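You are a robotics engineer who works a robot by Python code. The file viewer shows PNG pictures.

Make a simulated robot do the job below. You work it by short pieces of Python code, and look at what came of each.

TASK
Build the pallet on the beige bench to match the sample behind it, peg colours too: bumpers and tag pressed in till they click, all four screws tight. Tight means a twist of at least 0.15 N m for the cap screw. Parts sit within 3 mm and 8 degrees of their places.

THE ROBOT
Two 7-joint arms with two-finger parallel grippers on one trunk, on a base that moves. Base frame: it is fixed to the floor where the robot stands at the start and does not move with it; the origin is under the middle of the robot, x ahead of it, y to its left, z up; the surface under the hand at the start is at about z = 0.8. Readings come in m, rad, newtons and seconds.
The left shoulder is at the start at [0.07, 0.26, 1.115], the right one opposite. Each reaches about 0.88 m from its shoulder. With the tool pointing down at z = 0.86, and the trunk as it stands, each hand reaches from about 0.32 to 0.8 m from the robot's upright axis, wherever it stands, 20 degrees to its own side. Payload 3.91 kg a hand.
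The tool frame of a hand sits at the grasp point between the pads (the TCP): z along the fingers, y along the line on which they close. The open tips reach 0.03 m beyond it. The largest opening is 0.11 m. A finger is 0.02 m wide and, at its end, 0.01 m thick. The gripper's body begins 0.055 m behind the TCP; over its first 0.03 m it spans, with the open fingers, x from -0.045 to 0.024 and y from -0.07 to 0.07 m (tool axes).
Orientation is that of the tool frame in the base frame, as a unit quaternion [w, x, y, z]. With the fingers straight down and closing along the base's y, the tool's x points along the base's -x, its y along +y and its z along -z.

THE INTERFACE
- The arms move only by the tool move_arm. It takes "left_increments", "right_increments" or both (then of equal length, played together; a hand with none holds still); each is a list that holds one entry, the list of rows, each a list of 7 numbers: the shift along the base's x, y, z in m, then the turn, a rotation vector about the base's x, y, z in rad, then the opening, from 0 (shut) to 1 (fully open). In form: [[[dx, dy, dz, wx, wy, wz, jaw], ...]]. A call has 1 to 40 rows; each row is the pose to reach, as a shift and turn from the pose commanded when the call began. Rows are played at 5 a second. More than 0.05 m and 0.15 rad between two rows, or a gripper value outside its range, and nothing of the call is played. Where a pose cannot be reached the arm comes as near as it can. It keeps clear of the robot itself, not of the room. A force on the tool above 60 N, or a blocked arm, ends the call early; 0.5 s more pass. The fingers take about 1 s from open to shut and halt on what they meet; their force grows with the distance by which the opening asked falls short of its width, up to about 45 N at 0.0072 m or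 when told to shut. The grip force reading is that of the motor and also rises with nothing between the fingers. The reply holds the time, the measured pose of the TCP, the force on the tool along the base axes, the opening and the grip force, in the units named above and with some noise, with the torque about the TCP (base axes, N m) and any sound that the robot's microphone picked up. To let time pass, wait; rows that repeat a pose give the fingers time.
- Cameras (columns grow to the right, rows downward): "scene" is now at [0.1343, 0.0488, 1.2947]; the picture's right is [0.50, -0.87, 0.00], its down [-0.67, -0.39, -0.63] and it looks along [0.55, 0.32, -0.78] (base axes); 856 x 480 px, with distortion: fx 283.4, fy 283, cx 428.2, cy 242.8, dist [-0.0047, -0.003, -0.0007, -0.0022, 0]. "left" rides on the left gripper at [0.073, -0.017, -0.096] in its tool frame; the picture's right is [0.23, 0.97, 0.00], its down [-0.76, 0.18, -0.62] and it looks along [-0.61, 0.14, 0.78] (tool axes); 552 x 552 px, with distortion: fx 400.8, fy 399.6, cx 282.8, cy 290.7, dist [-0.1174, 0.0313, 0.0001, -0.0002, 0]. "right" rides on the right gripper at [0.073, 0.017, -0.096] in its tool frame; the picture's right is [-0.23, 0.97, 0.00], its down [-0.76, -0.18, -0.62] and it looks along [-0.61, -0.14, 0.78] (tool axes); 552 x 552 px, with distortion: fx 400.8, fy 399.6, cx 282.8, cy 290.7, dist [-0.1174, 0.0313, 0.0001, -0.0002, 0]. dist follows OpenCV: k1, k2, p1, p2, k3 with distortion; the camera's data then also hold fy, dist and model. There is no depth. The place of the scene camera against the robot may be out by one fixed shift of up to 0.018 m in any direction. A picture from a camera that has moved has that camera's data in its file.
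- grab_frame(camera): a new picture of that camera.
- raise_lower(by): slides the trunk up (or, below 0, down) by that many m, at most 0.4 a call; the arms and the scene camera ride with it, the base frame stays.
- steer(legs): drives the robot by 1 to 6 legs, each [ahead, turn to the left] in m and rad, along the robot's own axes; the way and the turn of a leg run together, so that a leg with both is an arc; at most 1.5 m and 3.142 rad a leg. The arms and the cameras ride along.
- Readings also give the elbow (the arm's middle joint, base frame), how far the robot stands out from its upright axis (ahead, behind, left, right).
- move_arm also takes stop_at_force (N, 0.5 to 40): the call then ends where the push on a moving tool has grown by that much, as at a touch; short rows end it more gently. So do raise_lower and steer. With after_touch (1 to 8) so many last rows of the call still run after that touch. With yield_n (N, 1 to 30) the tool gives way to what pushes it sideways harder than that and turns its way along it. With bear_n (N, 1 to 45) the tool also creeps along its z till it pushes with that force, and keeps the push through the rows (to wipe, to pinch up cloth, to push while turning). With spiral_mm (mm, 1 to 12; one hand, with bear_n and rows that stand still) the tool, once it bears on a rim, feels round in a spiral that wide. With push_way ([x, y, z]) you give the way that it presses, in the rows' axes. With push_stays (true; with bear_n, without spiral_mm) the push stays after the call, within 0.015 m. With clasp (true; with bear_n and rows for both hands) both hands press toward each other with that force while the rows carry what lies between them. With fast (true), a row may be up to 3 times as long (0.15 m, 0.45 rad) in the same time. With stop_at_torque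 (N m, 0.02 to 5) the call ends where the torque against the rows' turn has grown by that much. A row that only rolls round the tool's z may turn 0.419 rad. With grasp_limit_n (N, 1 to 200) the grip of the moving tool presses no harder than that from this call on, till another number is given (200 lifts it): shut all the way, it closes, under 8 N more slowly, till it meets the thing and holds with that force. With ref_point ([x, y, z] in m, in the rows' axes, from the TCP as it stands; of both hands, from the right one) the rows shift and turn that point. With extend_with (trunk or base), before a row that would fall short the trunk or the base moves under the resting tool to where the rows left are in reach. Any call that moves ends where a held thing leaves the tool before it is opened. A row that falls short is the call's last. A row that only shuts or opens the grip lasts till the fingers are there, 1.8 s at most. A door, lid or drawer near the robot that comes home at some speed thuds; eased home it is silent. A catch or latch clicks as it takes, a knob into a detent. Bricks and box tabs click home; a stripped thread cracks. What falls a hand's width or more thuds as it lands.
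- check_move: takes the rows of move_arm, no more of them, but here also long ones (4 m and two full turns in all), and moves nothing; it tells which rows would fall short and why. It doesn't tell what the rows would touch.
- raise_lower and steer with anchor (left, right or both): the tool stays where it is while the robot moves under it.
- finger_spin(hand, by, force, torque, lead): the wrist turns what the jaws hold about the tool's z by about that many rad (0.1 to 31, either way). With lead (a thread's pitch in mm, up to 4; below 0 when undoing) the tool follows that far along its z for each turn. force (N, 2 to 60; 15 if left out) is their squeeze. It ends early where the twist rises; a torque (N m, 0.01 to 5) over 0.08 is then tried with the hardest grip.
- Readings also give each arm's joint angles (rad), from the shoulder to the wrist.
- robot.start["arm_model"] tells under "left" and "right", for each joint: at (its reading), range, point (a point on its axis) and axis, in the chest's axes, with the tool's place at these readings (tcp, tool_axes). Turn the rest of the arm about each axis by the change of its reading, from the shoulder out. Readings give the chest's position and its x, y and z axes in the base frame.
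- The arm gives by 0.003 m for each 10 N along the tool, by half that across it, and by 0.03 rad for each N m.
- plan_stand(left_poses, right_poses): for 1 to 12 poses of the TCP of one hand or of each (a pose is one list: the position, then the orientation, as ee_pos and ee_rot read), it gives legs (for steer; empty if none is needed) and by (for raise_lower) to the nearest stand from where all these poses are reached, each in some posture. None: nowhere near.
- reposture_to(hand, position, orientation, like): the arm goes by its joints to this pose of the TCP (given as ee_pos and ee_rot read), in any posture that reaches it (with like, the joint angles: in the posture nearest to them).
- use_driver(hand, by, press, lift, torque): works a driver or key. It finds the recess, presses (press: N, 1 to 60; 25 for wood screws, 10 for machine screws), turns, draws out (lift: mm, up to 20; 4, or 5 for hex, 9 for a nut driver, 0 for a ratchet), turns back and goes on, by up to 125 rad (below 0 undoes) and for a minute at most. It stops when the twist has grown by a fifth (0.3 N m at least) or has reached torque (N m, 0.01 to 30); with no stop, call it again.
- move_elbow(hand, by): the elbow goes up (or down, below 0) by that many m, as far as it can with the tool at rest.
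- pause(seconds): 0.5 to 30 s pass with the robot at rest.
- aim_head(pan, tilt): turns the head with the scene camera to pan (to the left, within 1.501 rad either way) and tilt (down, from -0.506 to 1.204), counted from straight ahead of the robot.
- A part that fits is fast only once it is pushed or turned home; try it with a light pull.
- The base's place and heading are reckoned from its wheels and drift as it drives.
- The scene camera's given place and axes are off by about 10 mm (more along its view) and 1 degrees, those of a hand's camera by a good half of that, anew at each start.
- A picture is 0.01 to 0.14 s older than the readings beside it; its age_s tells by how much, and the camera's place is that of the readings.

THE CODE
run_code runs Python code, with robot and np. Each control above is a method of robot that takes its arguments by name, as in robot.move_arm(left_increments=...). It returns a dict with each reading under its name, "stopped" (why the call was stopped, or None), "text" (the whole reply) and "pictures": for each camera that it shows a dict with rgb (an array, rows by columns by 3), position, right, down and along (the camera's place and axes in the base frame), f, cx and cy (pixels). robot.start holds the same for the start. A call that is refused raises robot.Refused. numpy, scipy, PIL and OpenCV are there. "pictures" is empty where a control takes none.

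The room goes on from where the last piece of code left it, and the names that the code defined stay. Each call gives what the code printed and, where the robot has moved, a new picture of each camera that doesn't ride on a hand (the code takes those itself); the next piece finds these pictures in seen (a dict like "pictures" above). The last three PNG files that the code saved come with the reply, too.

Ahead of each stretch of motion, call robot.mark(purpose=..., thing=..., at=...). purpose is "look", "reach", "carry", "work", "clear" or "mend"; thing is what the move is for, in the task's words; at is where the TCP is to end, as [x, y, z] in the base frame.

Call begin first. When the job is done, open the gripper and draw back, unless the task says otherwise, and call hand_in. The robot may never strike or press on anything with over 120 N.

Request:
begin()

```text
The code runs in /workdir/runs/start0.
time: 0.0
left_ee_pos: [0.335, 0.4305, 1.1408]
left_ee_rot: [0.0, 0.0, 1.0, 0.001]
left_contact_force: [0.0, 0.7, -0.2]
left_torque: [-0.03, 0.01, 0.03]
left_finger_gap: 0.1101
left_finger_force: 0.0
left_joint angles: [0.047, 2.435, 0.278, 2.14, -1.223, 0.862, 2.409]
left_elbow: [0.0846, 0.4966, 1.4077]
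right_ee_pos: [0.3136, 0.0465, 1.1515]
right_ee_rot: [0.0, -0.001, 1.0, 0.0]
right_contact_force: [0.8, 0.2, 0.3]
right_torque: [0.01, 0.03, -0.01]
right_finger_gap: 0.1099
right_finger_force: 0.0
right_joint angles: [2.489, -0.044, -1.506, 1.836, -1.246, 0.874, -2.649]
right_elbow: [0.2936, -0.2141, 1.4163]
trunk travel left (down, up): [-0.625, 0.315]
robot x, y, heading: [0.0004, 0.001, 0.001]
stands out: [0.389, 0.284, 0.581, 0.323]
chest position: [0.0003, 0.0016, 1.1157]
chest axes: [[1.0, 0.0, -0.0001], [0.0, 1.0, -0.0002], [0.0001, 0.0002, 1.0]]
head pan, tilt: [0.522, 0.888]
at 0 s; pictures: scene
```

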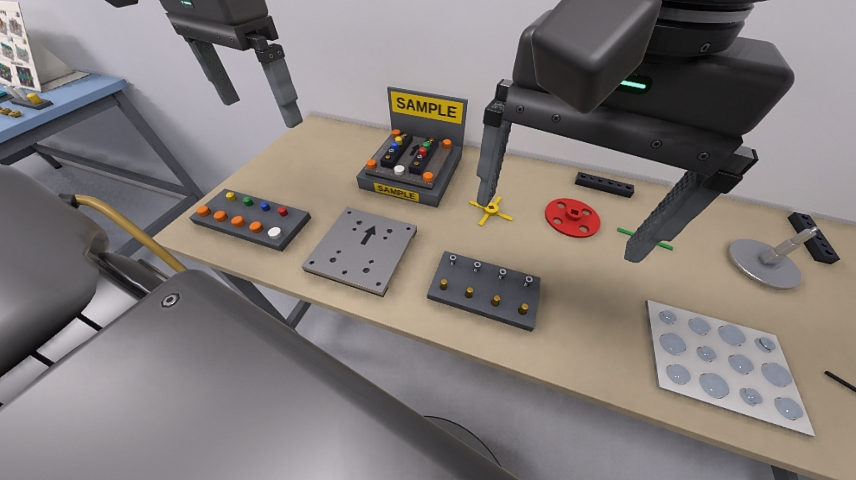

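```python
import cv2, json
from PIL import Image
print(robot.start.keys())
print({k:v for k,v in robot.start.items() if k not in('pictures','text')})
pics={}
for c in ['scene','left','right']:
    r=robot.grab_frame(camera=c)
    p=r['pictures'][c]; pics[c]=p
    print(c,{k:v for k,v in p.items() if k!='rgb'})
Image.fromarray(pics['scene']['rgb']).resize((856*2,960),Image.LANCZOS).save('s.png')
Image.fromarray(pics['left']['rgb']).resize((1104,1104),Image.LANCZOS).save('l.png')
Image.fromarray(pics['right']['rgb']).resize((1104,1104),Image.LANCZOS).save('r.png')
print(r.keys(), r['text'])
```

```text
dict_keys(['stopped', 'text', 'time', 'left_ee_pos', 'left_ee_rot', 'left_contact_force', 'left_torque', 'left_finger_gap', 'left_finger_force', 'left_joint angles', 'left_elbow', 'right_ee_pos', 'right_ee_rot', 'right_contact_force', 'right_torque', 'right_finger_gap', 'right_finger_force', 'right_joint angles', 'right_elbow', 'trunk travel left (down, up)', 'robot x, y, heading', 'stands out', 'chest position', 'chest axes', 'head pan, tilt', 'pictures', 'arm_model'])
{'stopped': None, 'time': 0.0, 'left_ee_pos': [0.335, 0.4305, 1.1408], 'left_ee_rot': [0.0, 0.0, 1.0, 0.001], 'left_contact_force': [0.0, 0.7, -0.2], 'left_torque': [-0.03, 0.01, 0.03], 'left_finger_gap': 0.1101, 'left_finger_force': 0.0, 'left_joint angles': [0.047, 2.435, 0.278, 2.14, -1.223, 0.862, 2.409], 'left_elbow': [0.0846, 0.4966, 1.4077], 'right_ee_pos': [0.3136, 0.0465, 1.1515], 'right_ee_rot': [0.0, -0.001, 1.0, 0.0], 'right_contact_force': [0.8, 0.2, 0.3], 'right_torque': [0.01, 0.03, -0.01], 'right_finger_gap': 0.1099, 'right_finger_force': 0.0, 'right_joint angles': [2.489, -0.044, -1.506, 1.836, -1.246, 0.874, -2.649], 'right_elbow': [0.2936, -0.2141, 1.4163], 'trunk travel left (down, up)':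 [-0.625, 0.315], 'robot x, y, heading': [0.0004, 0.001, 0.001], 'stands out': [0.389, 0.284, 0.581, 0.323], 'chest position': [0.0003, 0.0016, 1.1157], 'chest axes': [[1.0, 0.0, -0.0001], [0.0, 1.0, -0.0002], [0.0001, 0.0002, 1.0]], 'head pan, tilt': [0.522, 0.888], 'arm_model': {'left': {'at': [0.04765, 2.43456, 0.27681, 2.14012, -1.2226, 0.86307, 2.40908], 'range': [[-1.15192, 2.96706], [-0.40143, 2.56563], [-2.56563, 2.56563], [0.03491, 2.51327], [-1.46608, 1.46608], [-2.00713, 2.00713], [-3.00197, 3.00197]], 'point': [[0.0699, 0.1876, 0.0001], [0.0699, 0.2599, 0.0001], [0.0658, 0.3336, 0.0864], [0.0857, 0.4992, 0.2945], [0.2914, 0.3908, 0.2666], [0.3351, 0.4303, 0.2162], [0.3352, 0.4303, 0.1612]], 'axis': [[0.0, -1.0, -0.0002], [0.9989, 0.0, 0.0477], [0.0363, -0.6494, -0.7596], [0.3027, 0.7315, -0.611], [-0.4829, -0.4349, -0.76], [-0.6691, 0.7431, -0.0002], [-0.0004, -0.0001, 1.0]], 'slides': [False, False, False, False, False, False, False], 'tcp': [0.3352, 0.4303, 0.0262], 'tool_axes': [[-1.0, -0.0005, -0.0004], [-0.0005, 1.0, 0.0001], [0.0004, 0.0001, -1.0]]}, 'right': {'at': [2.48884, -0.04381, -1.50639, 1.83609, -1.24686, 0.87354, -2.64906], 'range': [[-1.15192, 2.96706], [-0.40143, 2.56563], [-2.56563, 2.56563], [0.03491, 2.51327], [-1.46608, 1.46608], [-2.00713, 2.00713], [-3.00197, 3.00197]], 'point': [[0.0699, -0.188, 0.0], [0.0699, -0.2604, 0.0], [0.1388, -0.2554, 0.0901], [0.297, -0.213, 0.3005], [0.2602, 0.0171, 0.277], [0.3126, 0.0453, 0.2273], [0.3126, 0.0453, 0.1723]], 'axis': [[0.0, -1.0, -0.0002], [0.7945, 0.0001, -0.6072], [0.6067, 0.0436, 0.7938], [-0.7912, -0.0645, 0.6082], [0.5651, 0.3035, 0.7672], [-0.4737, 0.8807, 0.0004], [0.0006, 0.0008, -1.0]], 'slides': [False, False, False, False, False, False, False], 'tcp': [0.3127, 0.0454, 0.0373], 'tool_axes':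 [[-1.0, -0.001, -0.0006], [-0.001, 1.0, 0.0008], [0.0006, 0.0008, -1.0]]}}}
scene {'position': array([0.1343, 0.0488, 1.2947]), 'right': array([ 4.992e-01, -8.665e-01,  1.000e-04]), 'down': array([-0.6721, -0.3872, -0.6312]), 'along': array([ 0.547 ,  0.315 , -0.7756]), 'f': 283.4, 'cx': 428.2, 'cy': 242.8, 'fy': 283.0, 'dist': array([-0.0047, -0.003 , -0.0007, -0.0022,  0.    ]), 'model': 'radial', 'age_s': 0.115}
left {'position': array([0.2631, 0.4139, 1.2373]), 'right': array([-0.2288,  0.9735,  0.    ]), 'down': array([0.7615, 0.1789, 0.623 ]), 'along': array([ 0.6065,  0.1424, -0.7823]), 'f': 400.8, 'cx': 282.8, 'cy': 290.7, 'fy': 399.6, 'dist': array([-1.174e-01,  3.130e-02,  1.000e-04, -2.000e-04,  0.000e+00]), 'model': 'radial', 'age_s': 0.109}
right {'position': array([0.2413, 0.0623, 1.248 ]), 'right': array([2.256e-01, 9.743e-01, 9.000e-04]), 'down': array([ 0.7613, -0.1768,  0.6237]), 'along': array([ 0.6078, -0.1401, -0.7816]), 'f': 400.8, 'cx': 282.8, 'cy': 290.7, 'fy': 399.6, 'dist': array([-1.174e-01,  3.130e-02,  1.000e-04, -2.000e-04,  0.000e+00]), 'model': 'radial', 'age_s': 0.116}
dict_keys(['stopped', 'text', 'taken', 'pictures']) taken
at 0 s; pictures: s.png, l.png, r.png
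```

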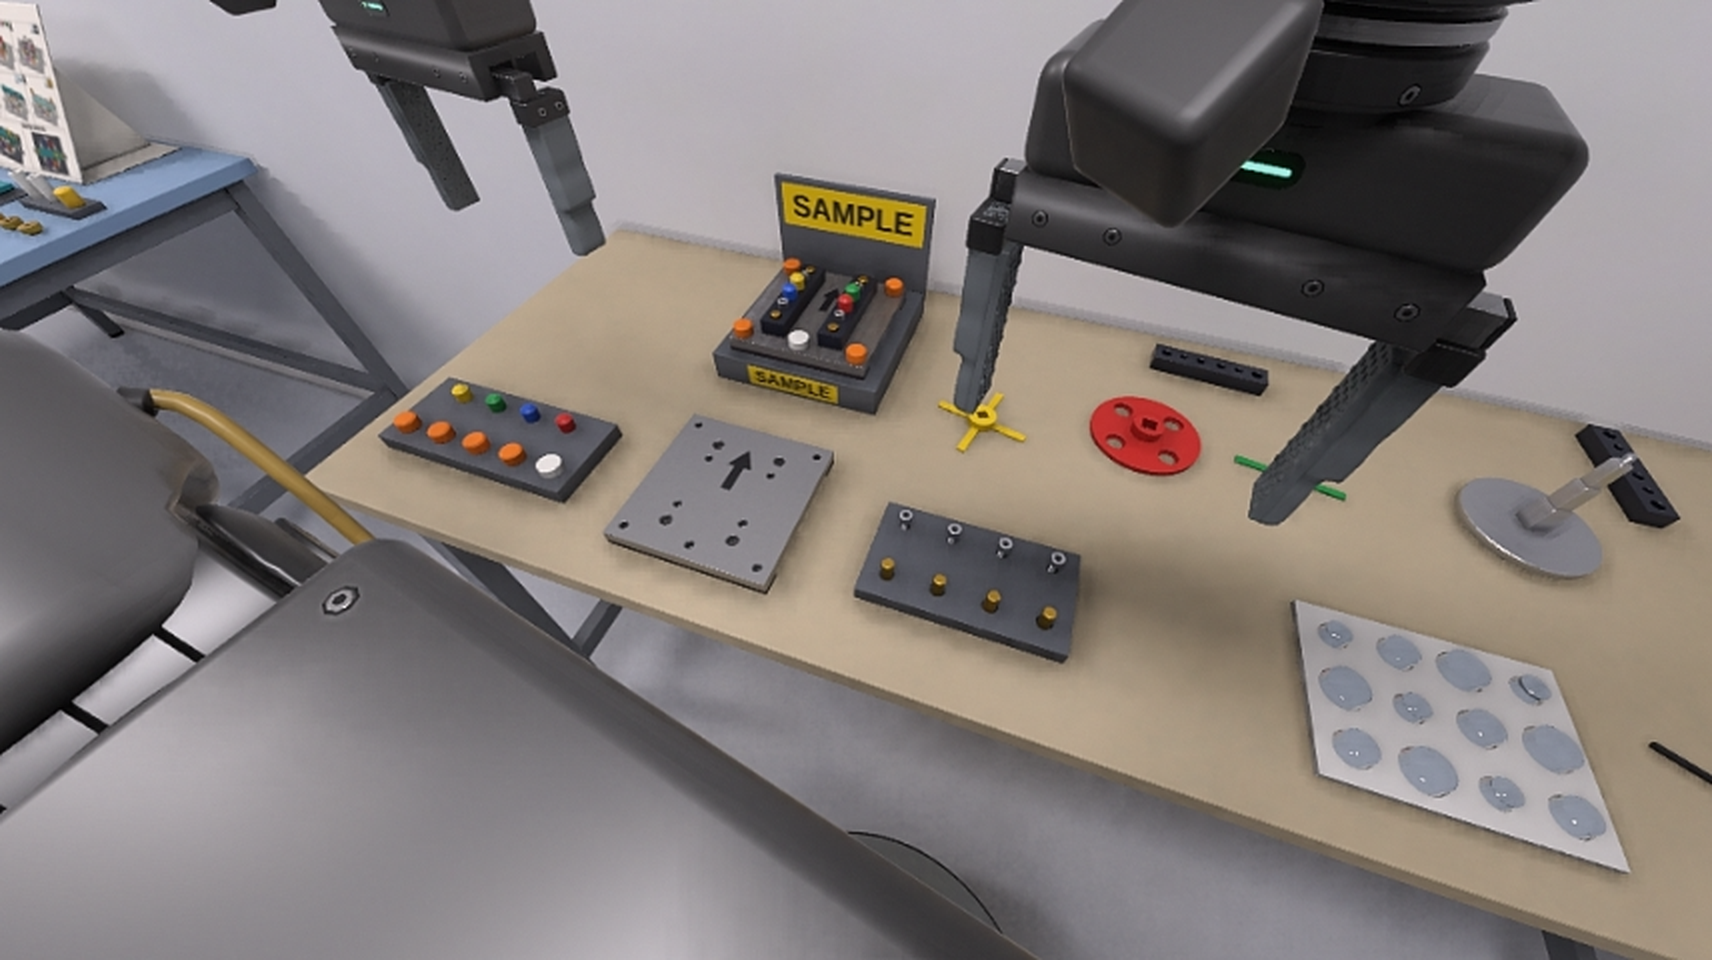

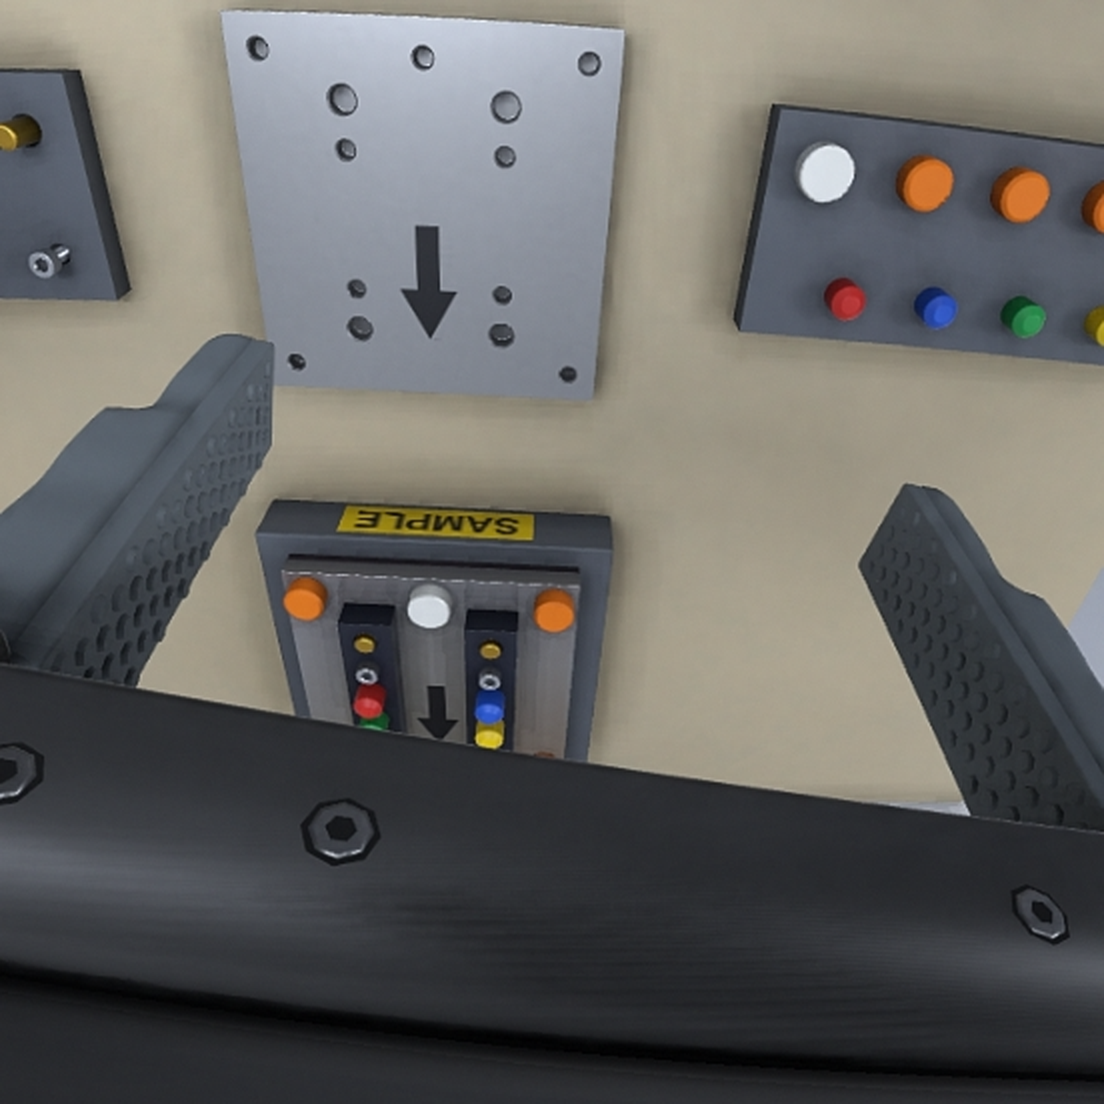

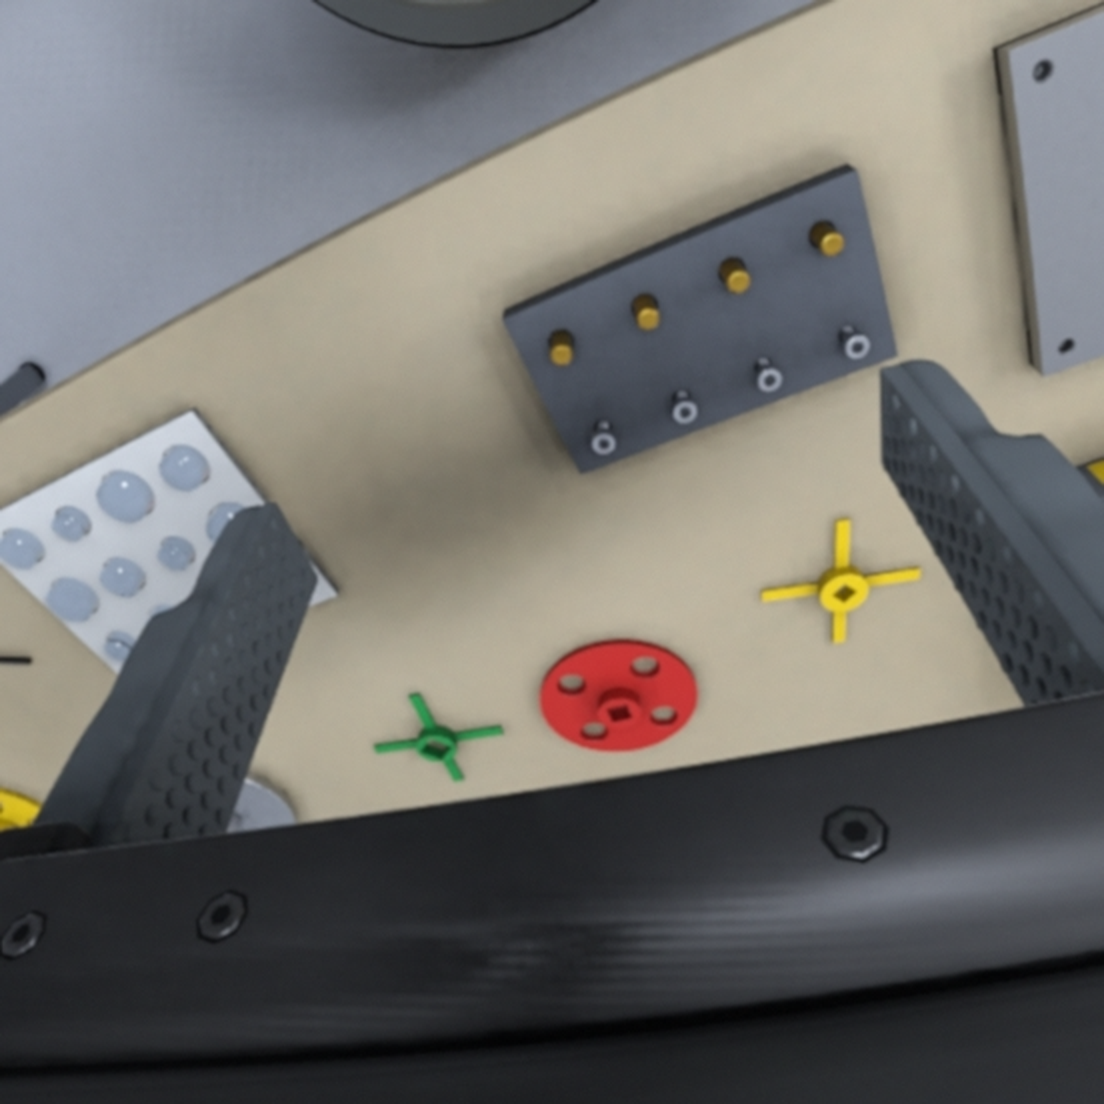

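```python
from scipy.spatial.transform import Rotation as Rot
def camR(p): return np.array([p['right'],p['down'],p['along']],float)
def Kof(p): return np.array([[p['f'],0,p['cx']],[0,p['fy'],p['cy']],[0,0,1.]])
def ray(p,uv):
    u=cv2.undistortPointsIter(np.array([[uv]],float),Kof(p),np.array(p['dist'],float),None,None,(3,100,1e-9))[0,0]
    d=camR(p).T@np.array([u[0],u[1],1.]); return d/np.linalg.norm(d)
def onz(p,uv,z):
    d=ray(p,uv); o=np.array(p['position']); return o+d*(z-o[2])/d[2]
def proj(p,X):
    X=np.atleast_2d(np.array(X,float)); c=(X-np.array(p['position']))@camR(p).T
    uv,_=cv2.projectPoints(c,np.zeros(3),np.zeros(3),Kof(p),np.array(p['dist'],float)); return uv[:,0]
def tri(obs):
    A=np.zeros((3,3));b=np.zeros(3)
    for p,uv in obs:
        d=ray(p,uv);M=np.eye(3)-np.outer(d,d);A+=M;b+=M@np.array(p['position'])
    X=np.linalg.solve(A,b); return X,[np.round(proj(p,X)[0]-np.array(uv),1) for p,uv in obs]
def crop(p,x0,y0,x1,y1,s,name,grid=True,gamma=1.0):
    rgb=p['rgb'] if isinstance(p,dict) else p
    im=rgb[y0:y1,x0:x1]
    if gamma!=1: im=(255*(im/255.)**gamma).astype(np.uint8)
    im=cv2.resize(im,None,fx=s,fy=s,interpolation=cv2.INTER_CUBIC)
    if grid:
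        st=10 if (x1-x0)<=160 else (20 if (x1-x0)<=320 else 50)
        for x in range((x0//st+1)*st,x1,st):
            X=int((x-x0+.5)*s); cv2.line(im,(X,0),(X,8),(255,0,255),1); cv2.putText(im,str(x),(X-12,20),0,0.4,(255,0,255),1)
        for y in range((y0//st+1)*st,y1,st):
            Y=int((y-y0+.5)*s); cv2.line(im,(0,Y),(8,Y),(255,0,255),1); cv2.putText(im,str(y),(10,Y+4),0,0.4,(255,0,255),1)
    Image.fromarray(im).save(name); return im
def ortho(p,xr,yr,z,res=0.0004,name=None,gamma=1.0):
    # top-down view: up = +x, left = +y
    xs=np.arange(xr[1],xr[0],-res); ys=np.arange(yr[1],yr[0],-res)
    X,Y=np.meshgrid(xs,ys,indexing='ij')
    P=np.stack([X.ravel(),Y.ravel(),np.full(X.size,z)],1)
    c=(P-np.array(p['position']))@camR(p).T
    x=c[:,0]/c[:,2];y=c[:,1]/c[:,2];k1,k2,p1,p2,k3=p['dist'];r2=x*x+y*y
    f=1+k1*r2+k2*r2*r2
    u=p['f']*(x*f+2*p1*x*y+p2*(r2+2*x*x))+p['cx'];v=p['fy']*(y*f+p1*(r2+2*y*y)+2*p2*x*y)+p['cy']
    im=cv2.remap(p['rgb'],u.reshape(X.shape).astype(np.float32),v.reshape(X.shape).astype(np.float32),cv2.INTER_CUBIC)
    if gamma!=1: im=(255*(im/255.)**gamma).astype(np.uint8)
    if name:
        o=im.copy(); span=max(xr[1]-xr[0],yr[1]-yr[0]); st=0.1 if span>0.6 else (0.05 if span>0.3 else (0.02 if span>0.12 else 0.01))
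        for xv in np.arange(np.ceil(xr[0]/st)*st,xr[1],st):
            r=int(round((xr[1]-xv)/res)); cv2.line(o,(0,r),(10,r),(255,0,255),1); cv2.putText(o,'%.2f'%xv,(12,r+4),0,0.4,(255,0,255),1)
        for yv in np.arange(np.ceil(yr[0]/st)*st,yr[1],st):
            cc=int(round((yr[1]-yv)/res)); cv2.line(o,(cc,0),(cc,10),(255,0,255),1); cv2.putText(o,'%.2f'%yv,(cc-14,22),0,0.4,(255,0,255),1)
        Image.fromarray(o).save(name)
    return im
crop(pics['scene'],345,115,475,215,9,'a.png',gamma=0.7)
ortho(pics['scene'],(0.15,0.85),(-0.6,0.8),0.8,0.001,'b.png')
crop(pics['left'],120,240,320,390,6,'c.png',gamma=0.7)
```

```text
at 0 s; pictures: a.png, b.png, c.png
```

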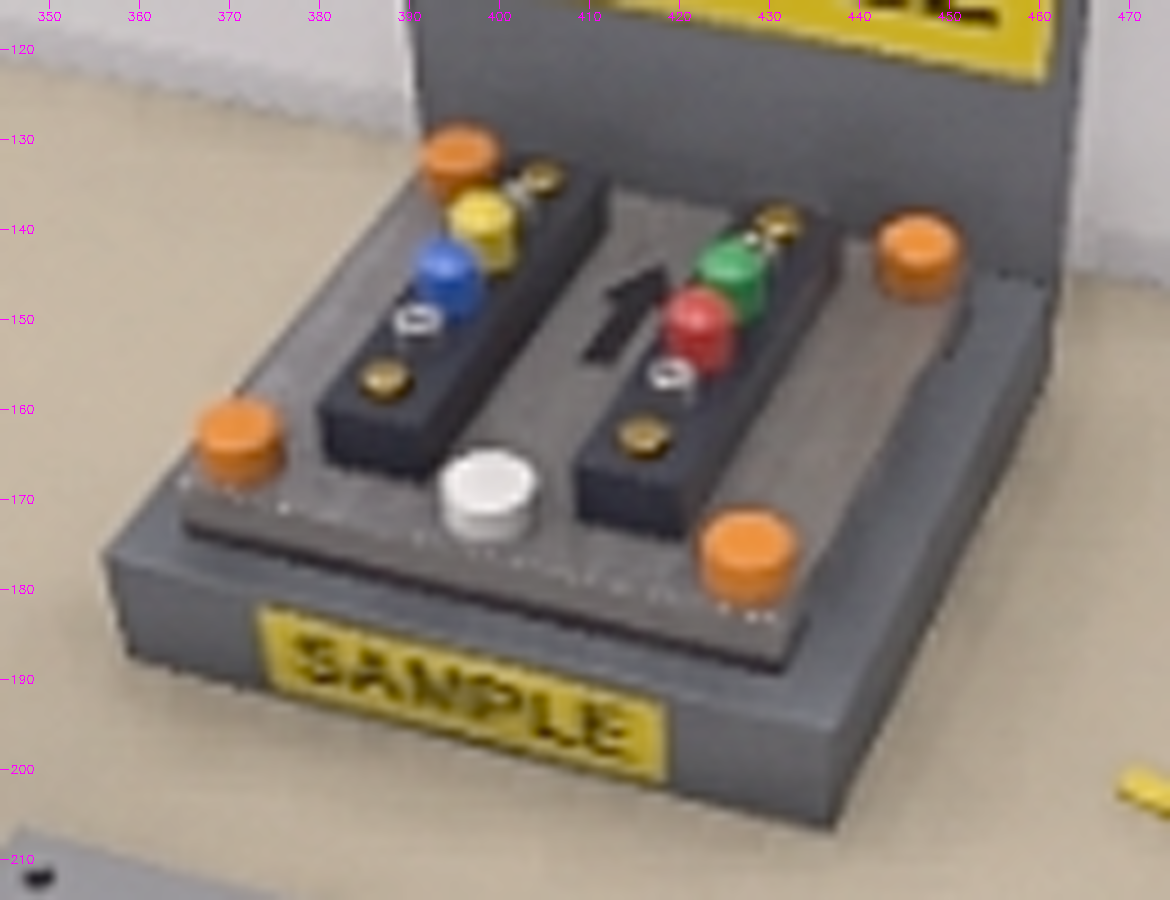

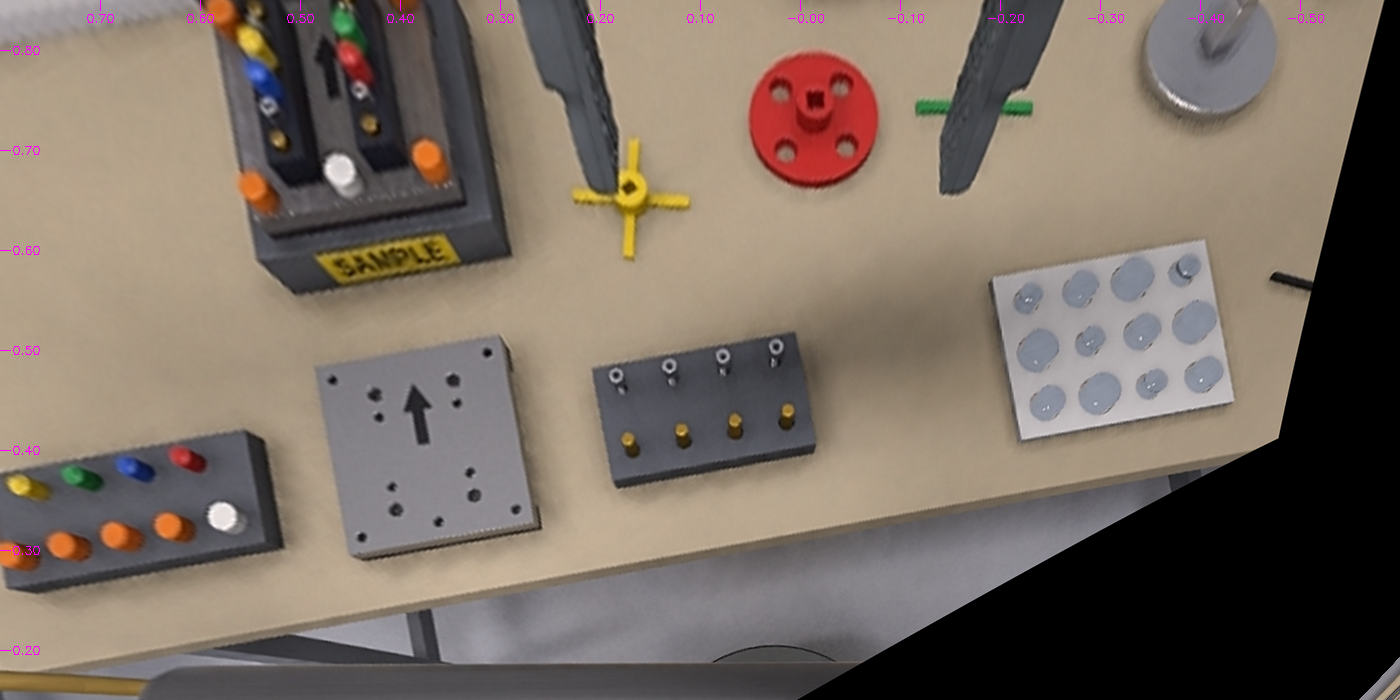

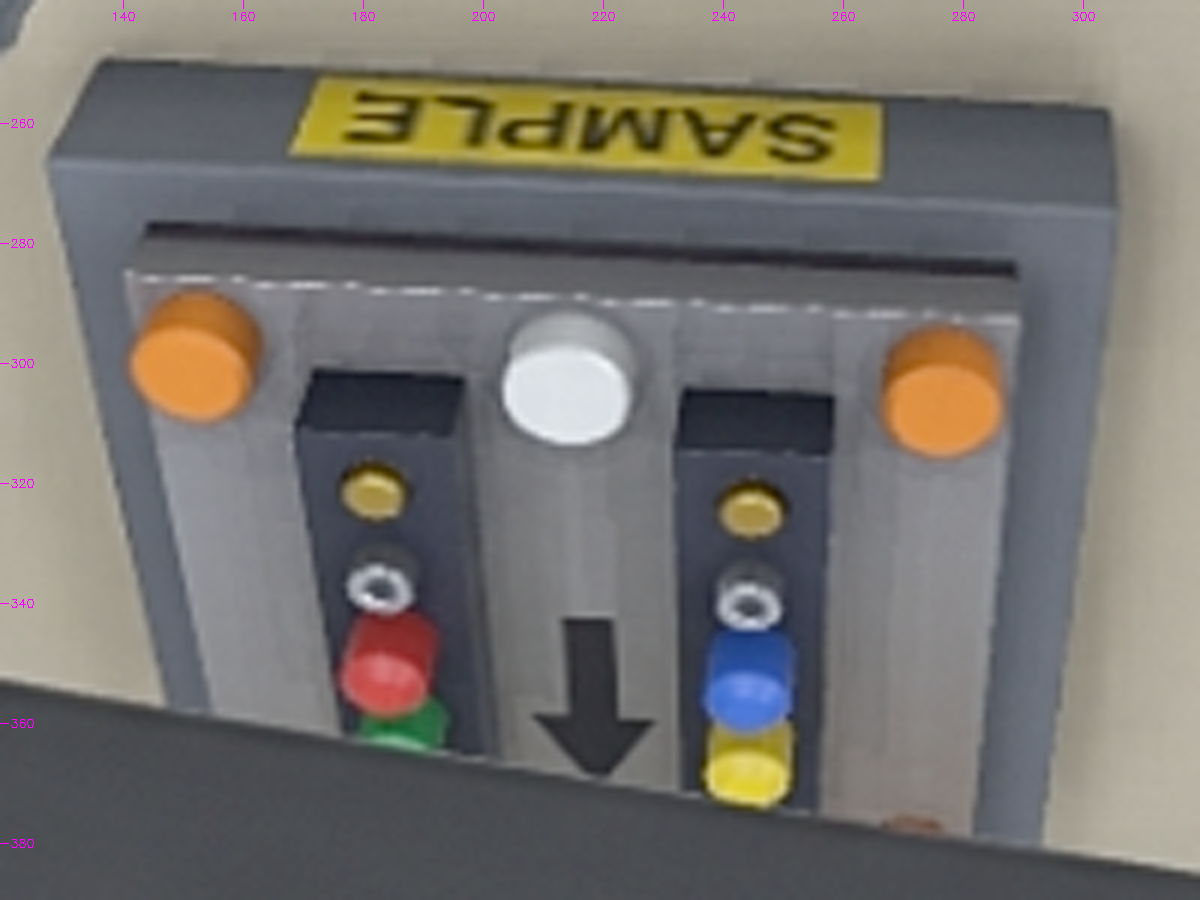

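```python
crop(pics['scene'],290,195,430,305,8,'a.png',gamma=0.8)
crop(pics['scene'],420,240,550,340,8,'b.png',gamma=0.8)
crop(pics['scene'],560,150,856,400,4,'c.png',gamma=0.7)
S=pics['scene'];L=pics['left'];R=pics['right']
print(tri([(S,(378.3,283.5)),(L,(128.5,23.3)),(R,(521,35))]))
print(tri([(S,(408.3,228.5)),(L,(148,180.5)),(R,(533,172.5))]))
print(tri([(S,(311.5,262.2)),(L,(294.5,31.5))]))
print(tri([(S,(349,212.3)),(L,(284,186.5))]))
print(tri([(S,(452.6,257.3)),(L,(21.5,132)),(R,(428,173))]))
print(tri([(S,(443.5,281.5)),(L,(4,67)),(R,(415.5,121))]))
print(tri([(S,(574.5,212)),(R,(309.5,356))]))
```

```text
(array([0.32307673, 0.2781903 , 0.81869586]), [array([-4.6,  3.3]), array([-4.6,  7.5]), array([-1. ,  3.3])])
(array([0.47332635, 0.30502986, 0.81931436]), [array([-3.7,  2.3]), array([-2.8,  3.6]), array([-2.5,  3.8])])
(array([0.29912812, 0.42842058, 0.81596984]), [array([-3.8,  2.2]), array([-5.4,  8.3])])
(array([0.45264315, 0.45604351, 0.81311739]), [array([-2.3,  2.1]), array([-3.3,  5.7])])
(array([0.43846974, 0.17665327, 0.83822058]), [array([-3.7,  2.7]), array([-3.1,  5.6]), array([-1.9,  2.2])])
(array([0.37938705, 0.16640096, 0.83734255]), [array([-4.3,  3.5]), array([-3.9,  7.9]), array([-1.4,  2. ])])
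(array([ 0.66338244, -0.00154069,  0.86705214]), [array([-2.9, -0.1]), array([-3.5,  1.9])])
at 0 s; pictures: a.png, b.png, c.png
```

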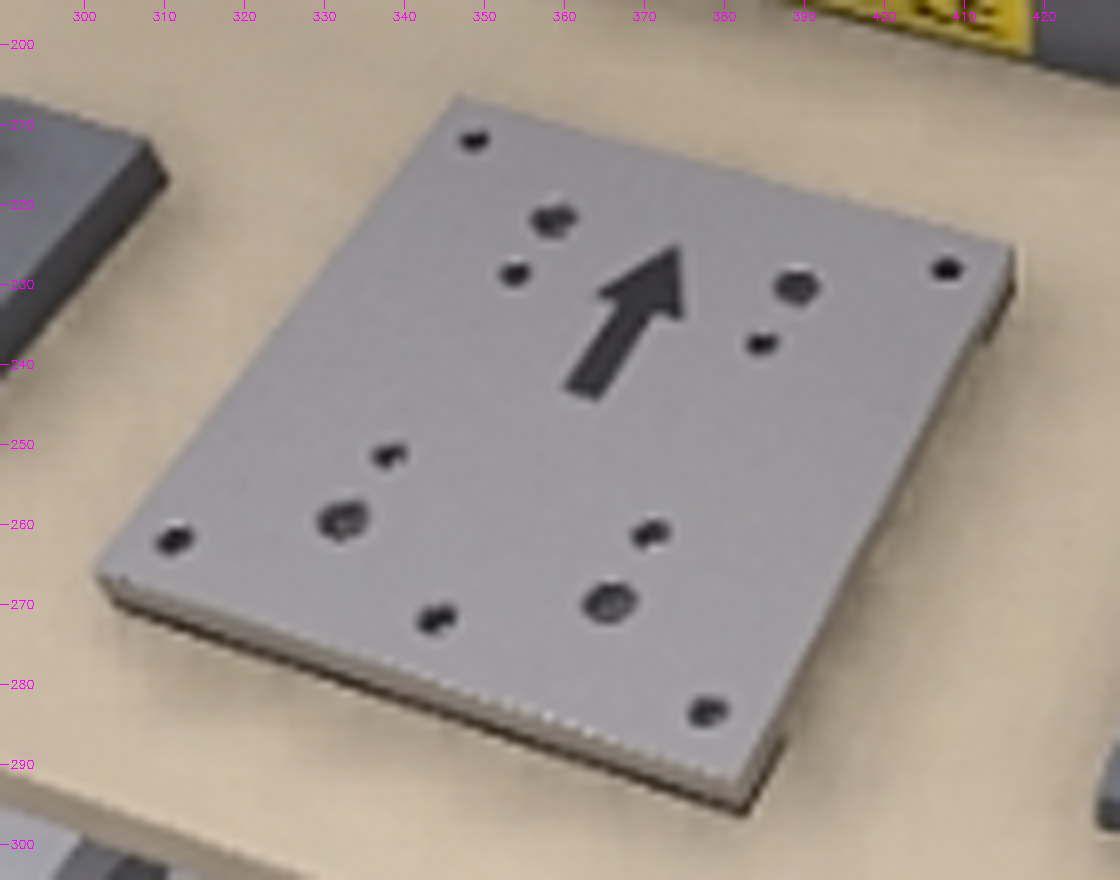

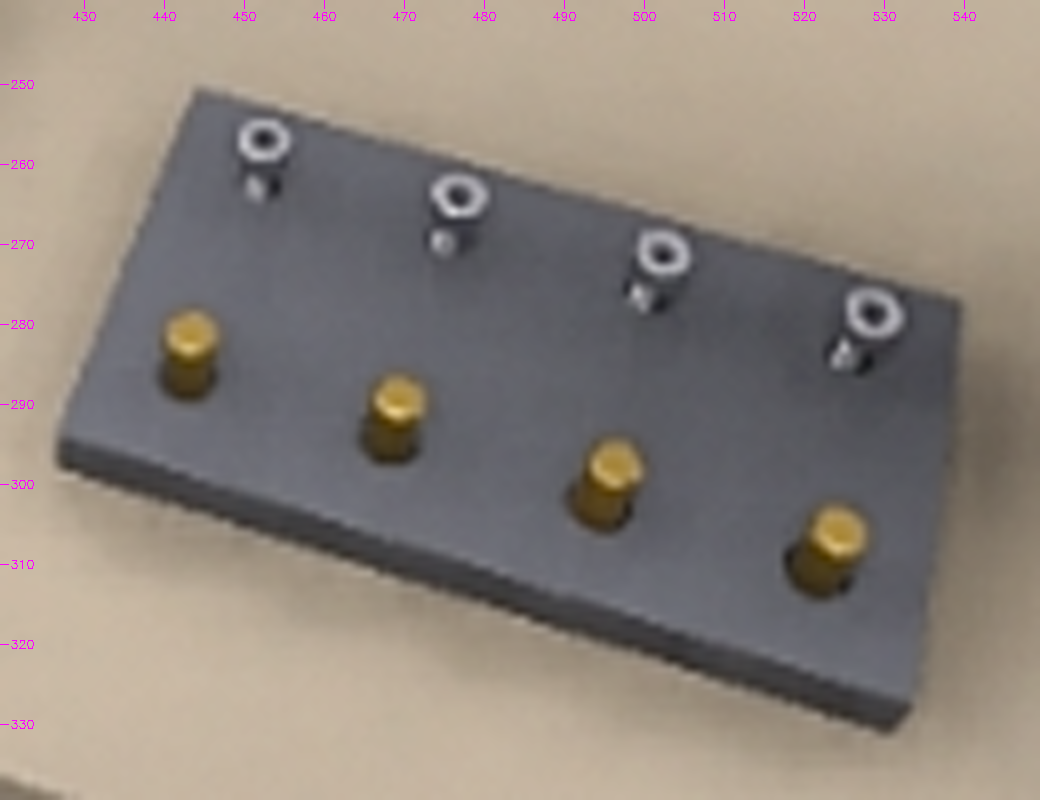

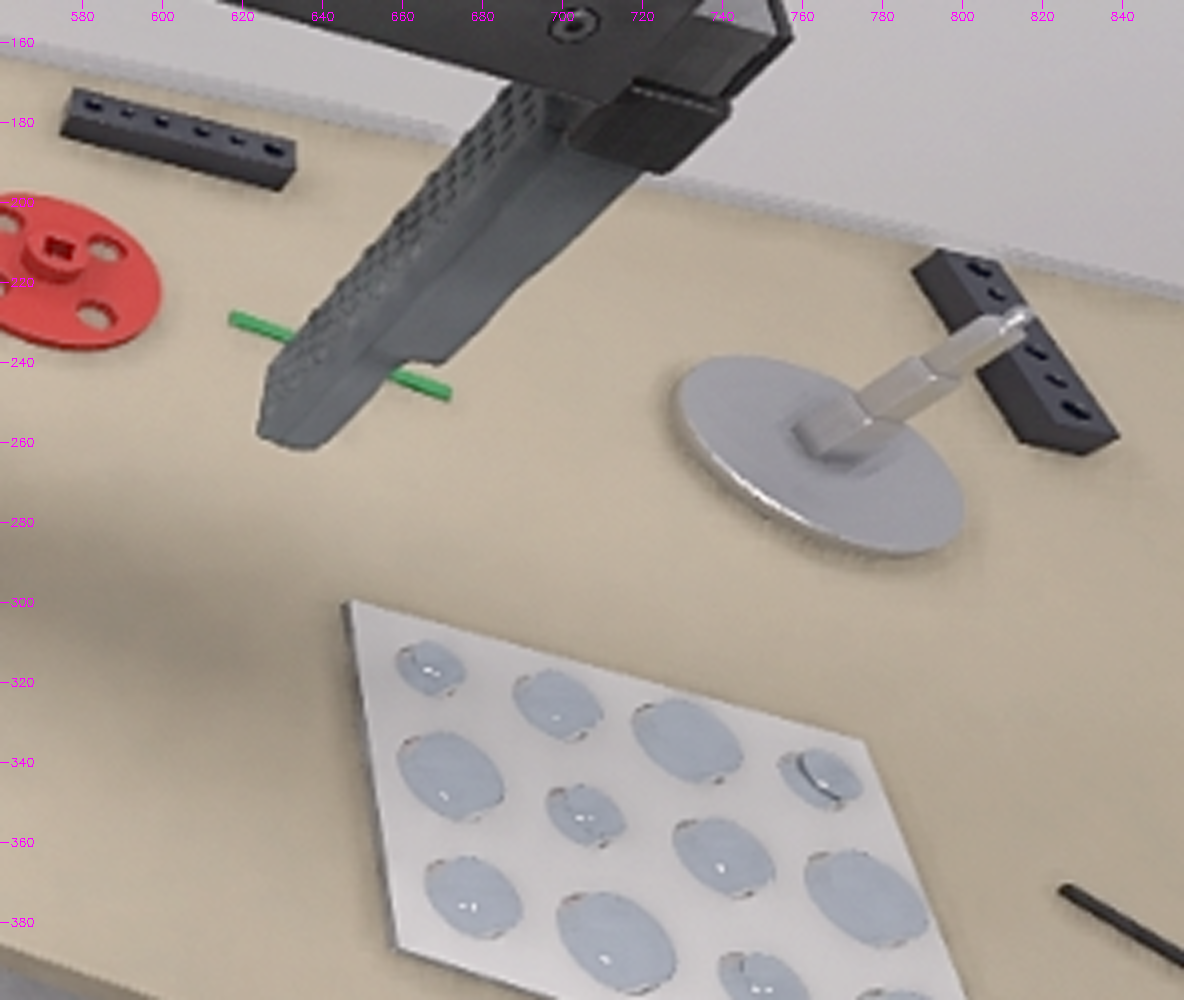

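```python
robot.mark(purpose='look',thing='rails and tools on the beige bench',at=[0.3136,0.0465,1.1515])
r=robot.aim_head(pan=-0.55,tilt=0.75)
print(r['text'])
S2=r['pictures']['scene'] if r['pictures'] else robot.grab_frame(camera='scene')['pictures']['scene']
Image.fromarray(S2['rgb']).resize((856*2,960),Image.LANCZOS).save('s.png')
```

```text
time: 1.7
left_ee_pos: [0.335, 0.4305, 1.1409]
left_ee_rot: [0.0, 0.0, 1.0, 0.001]
left_contact_force: [0.2, 0.0, -0.3]
left_torque: [-0.02, 0.01, 0.03]
left_finger_gap: 0.1101
left_finger_force: 0.0
left_joint angles: [0.047, 2.435, 0.278, 2.14, -1.223, 0.862, 2.409]
left_elbow: [0.0846, 0.4966, 1.4077]
right_ee_pos: [0.3136, 0.0465, 1.1515]
right_ee_rot: [0.0, -0.001, 1.0, 0.0]
right_contact_force: [-0.2, -1.3, -0.2]
right_torque: [0.01, 0.02, -0.01]
right_finger_gap: 0.1099
right_finger_force: 0.1
right_joint angles: [2.489, -0.044, -1.506, 1.836, -1.246, 0.874, -2.649]
right_elbow: [0.2936, -0.2141, 1.4163]
trunk travel left (down, up): [-0.625, 0.315]
robot x, y, heading: [0.0004, 0.001, 0.001]
stands out: [0.389, 0.284, 0.581, 0.323]
chest position: [0.0003, 0.0016, 1.1157]
chest axes: [[1.0, 0.0, -0.0001], [0.0, 1.0, -0.0002], [0.0001, 0.0002, 1.0]]
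head pan, tilt: [-0.552, 0.75]
at 2 s; pictures: scene, s.png
```

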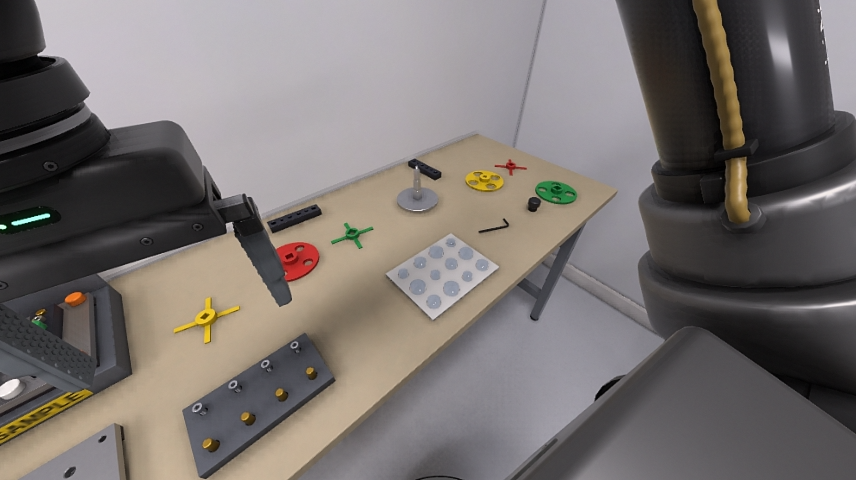

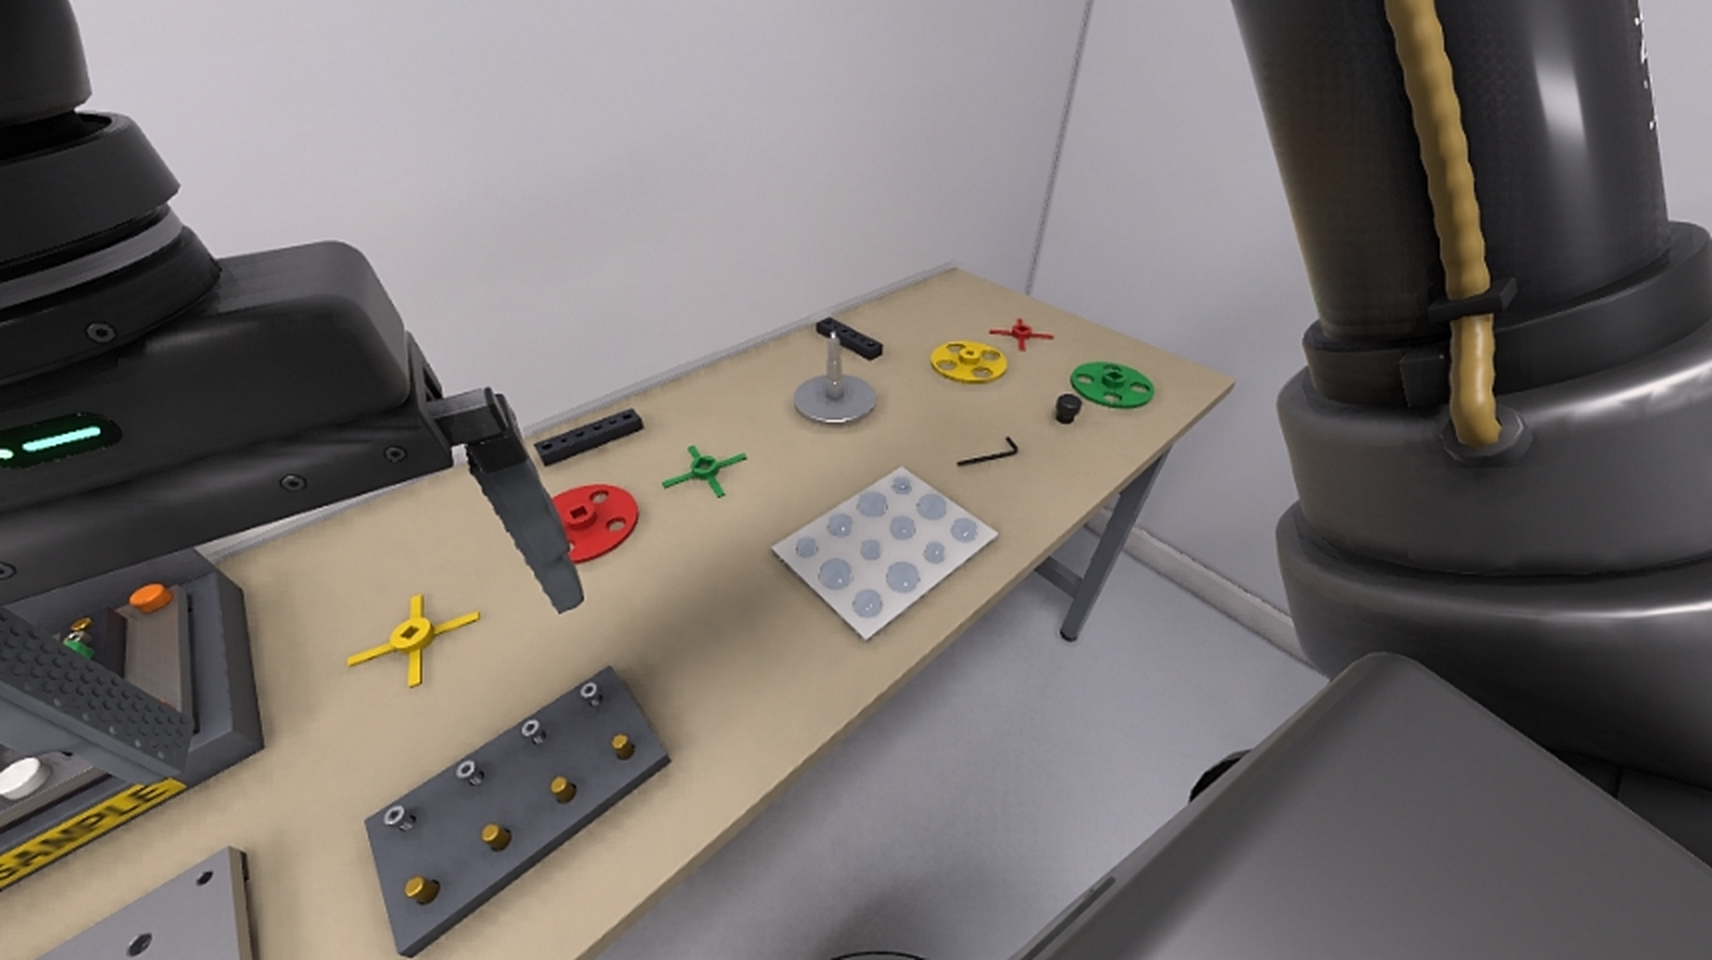

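```python
ortho(L,(0.26,0.50),(0.24,0.50),0.818,0.00025,'a.png')
ortho(L,(0.26,0.46),(0.48,0.72),0.832,0.00025,'b.png')
ortho(S2,(0.3,1.05),(-1.0,0.3),0.8,0.001,'c.png')
```

```text
at 2 s; pictures: a.png, b.png, c.png
```

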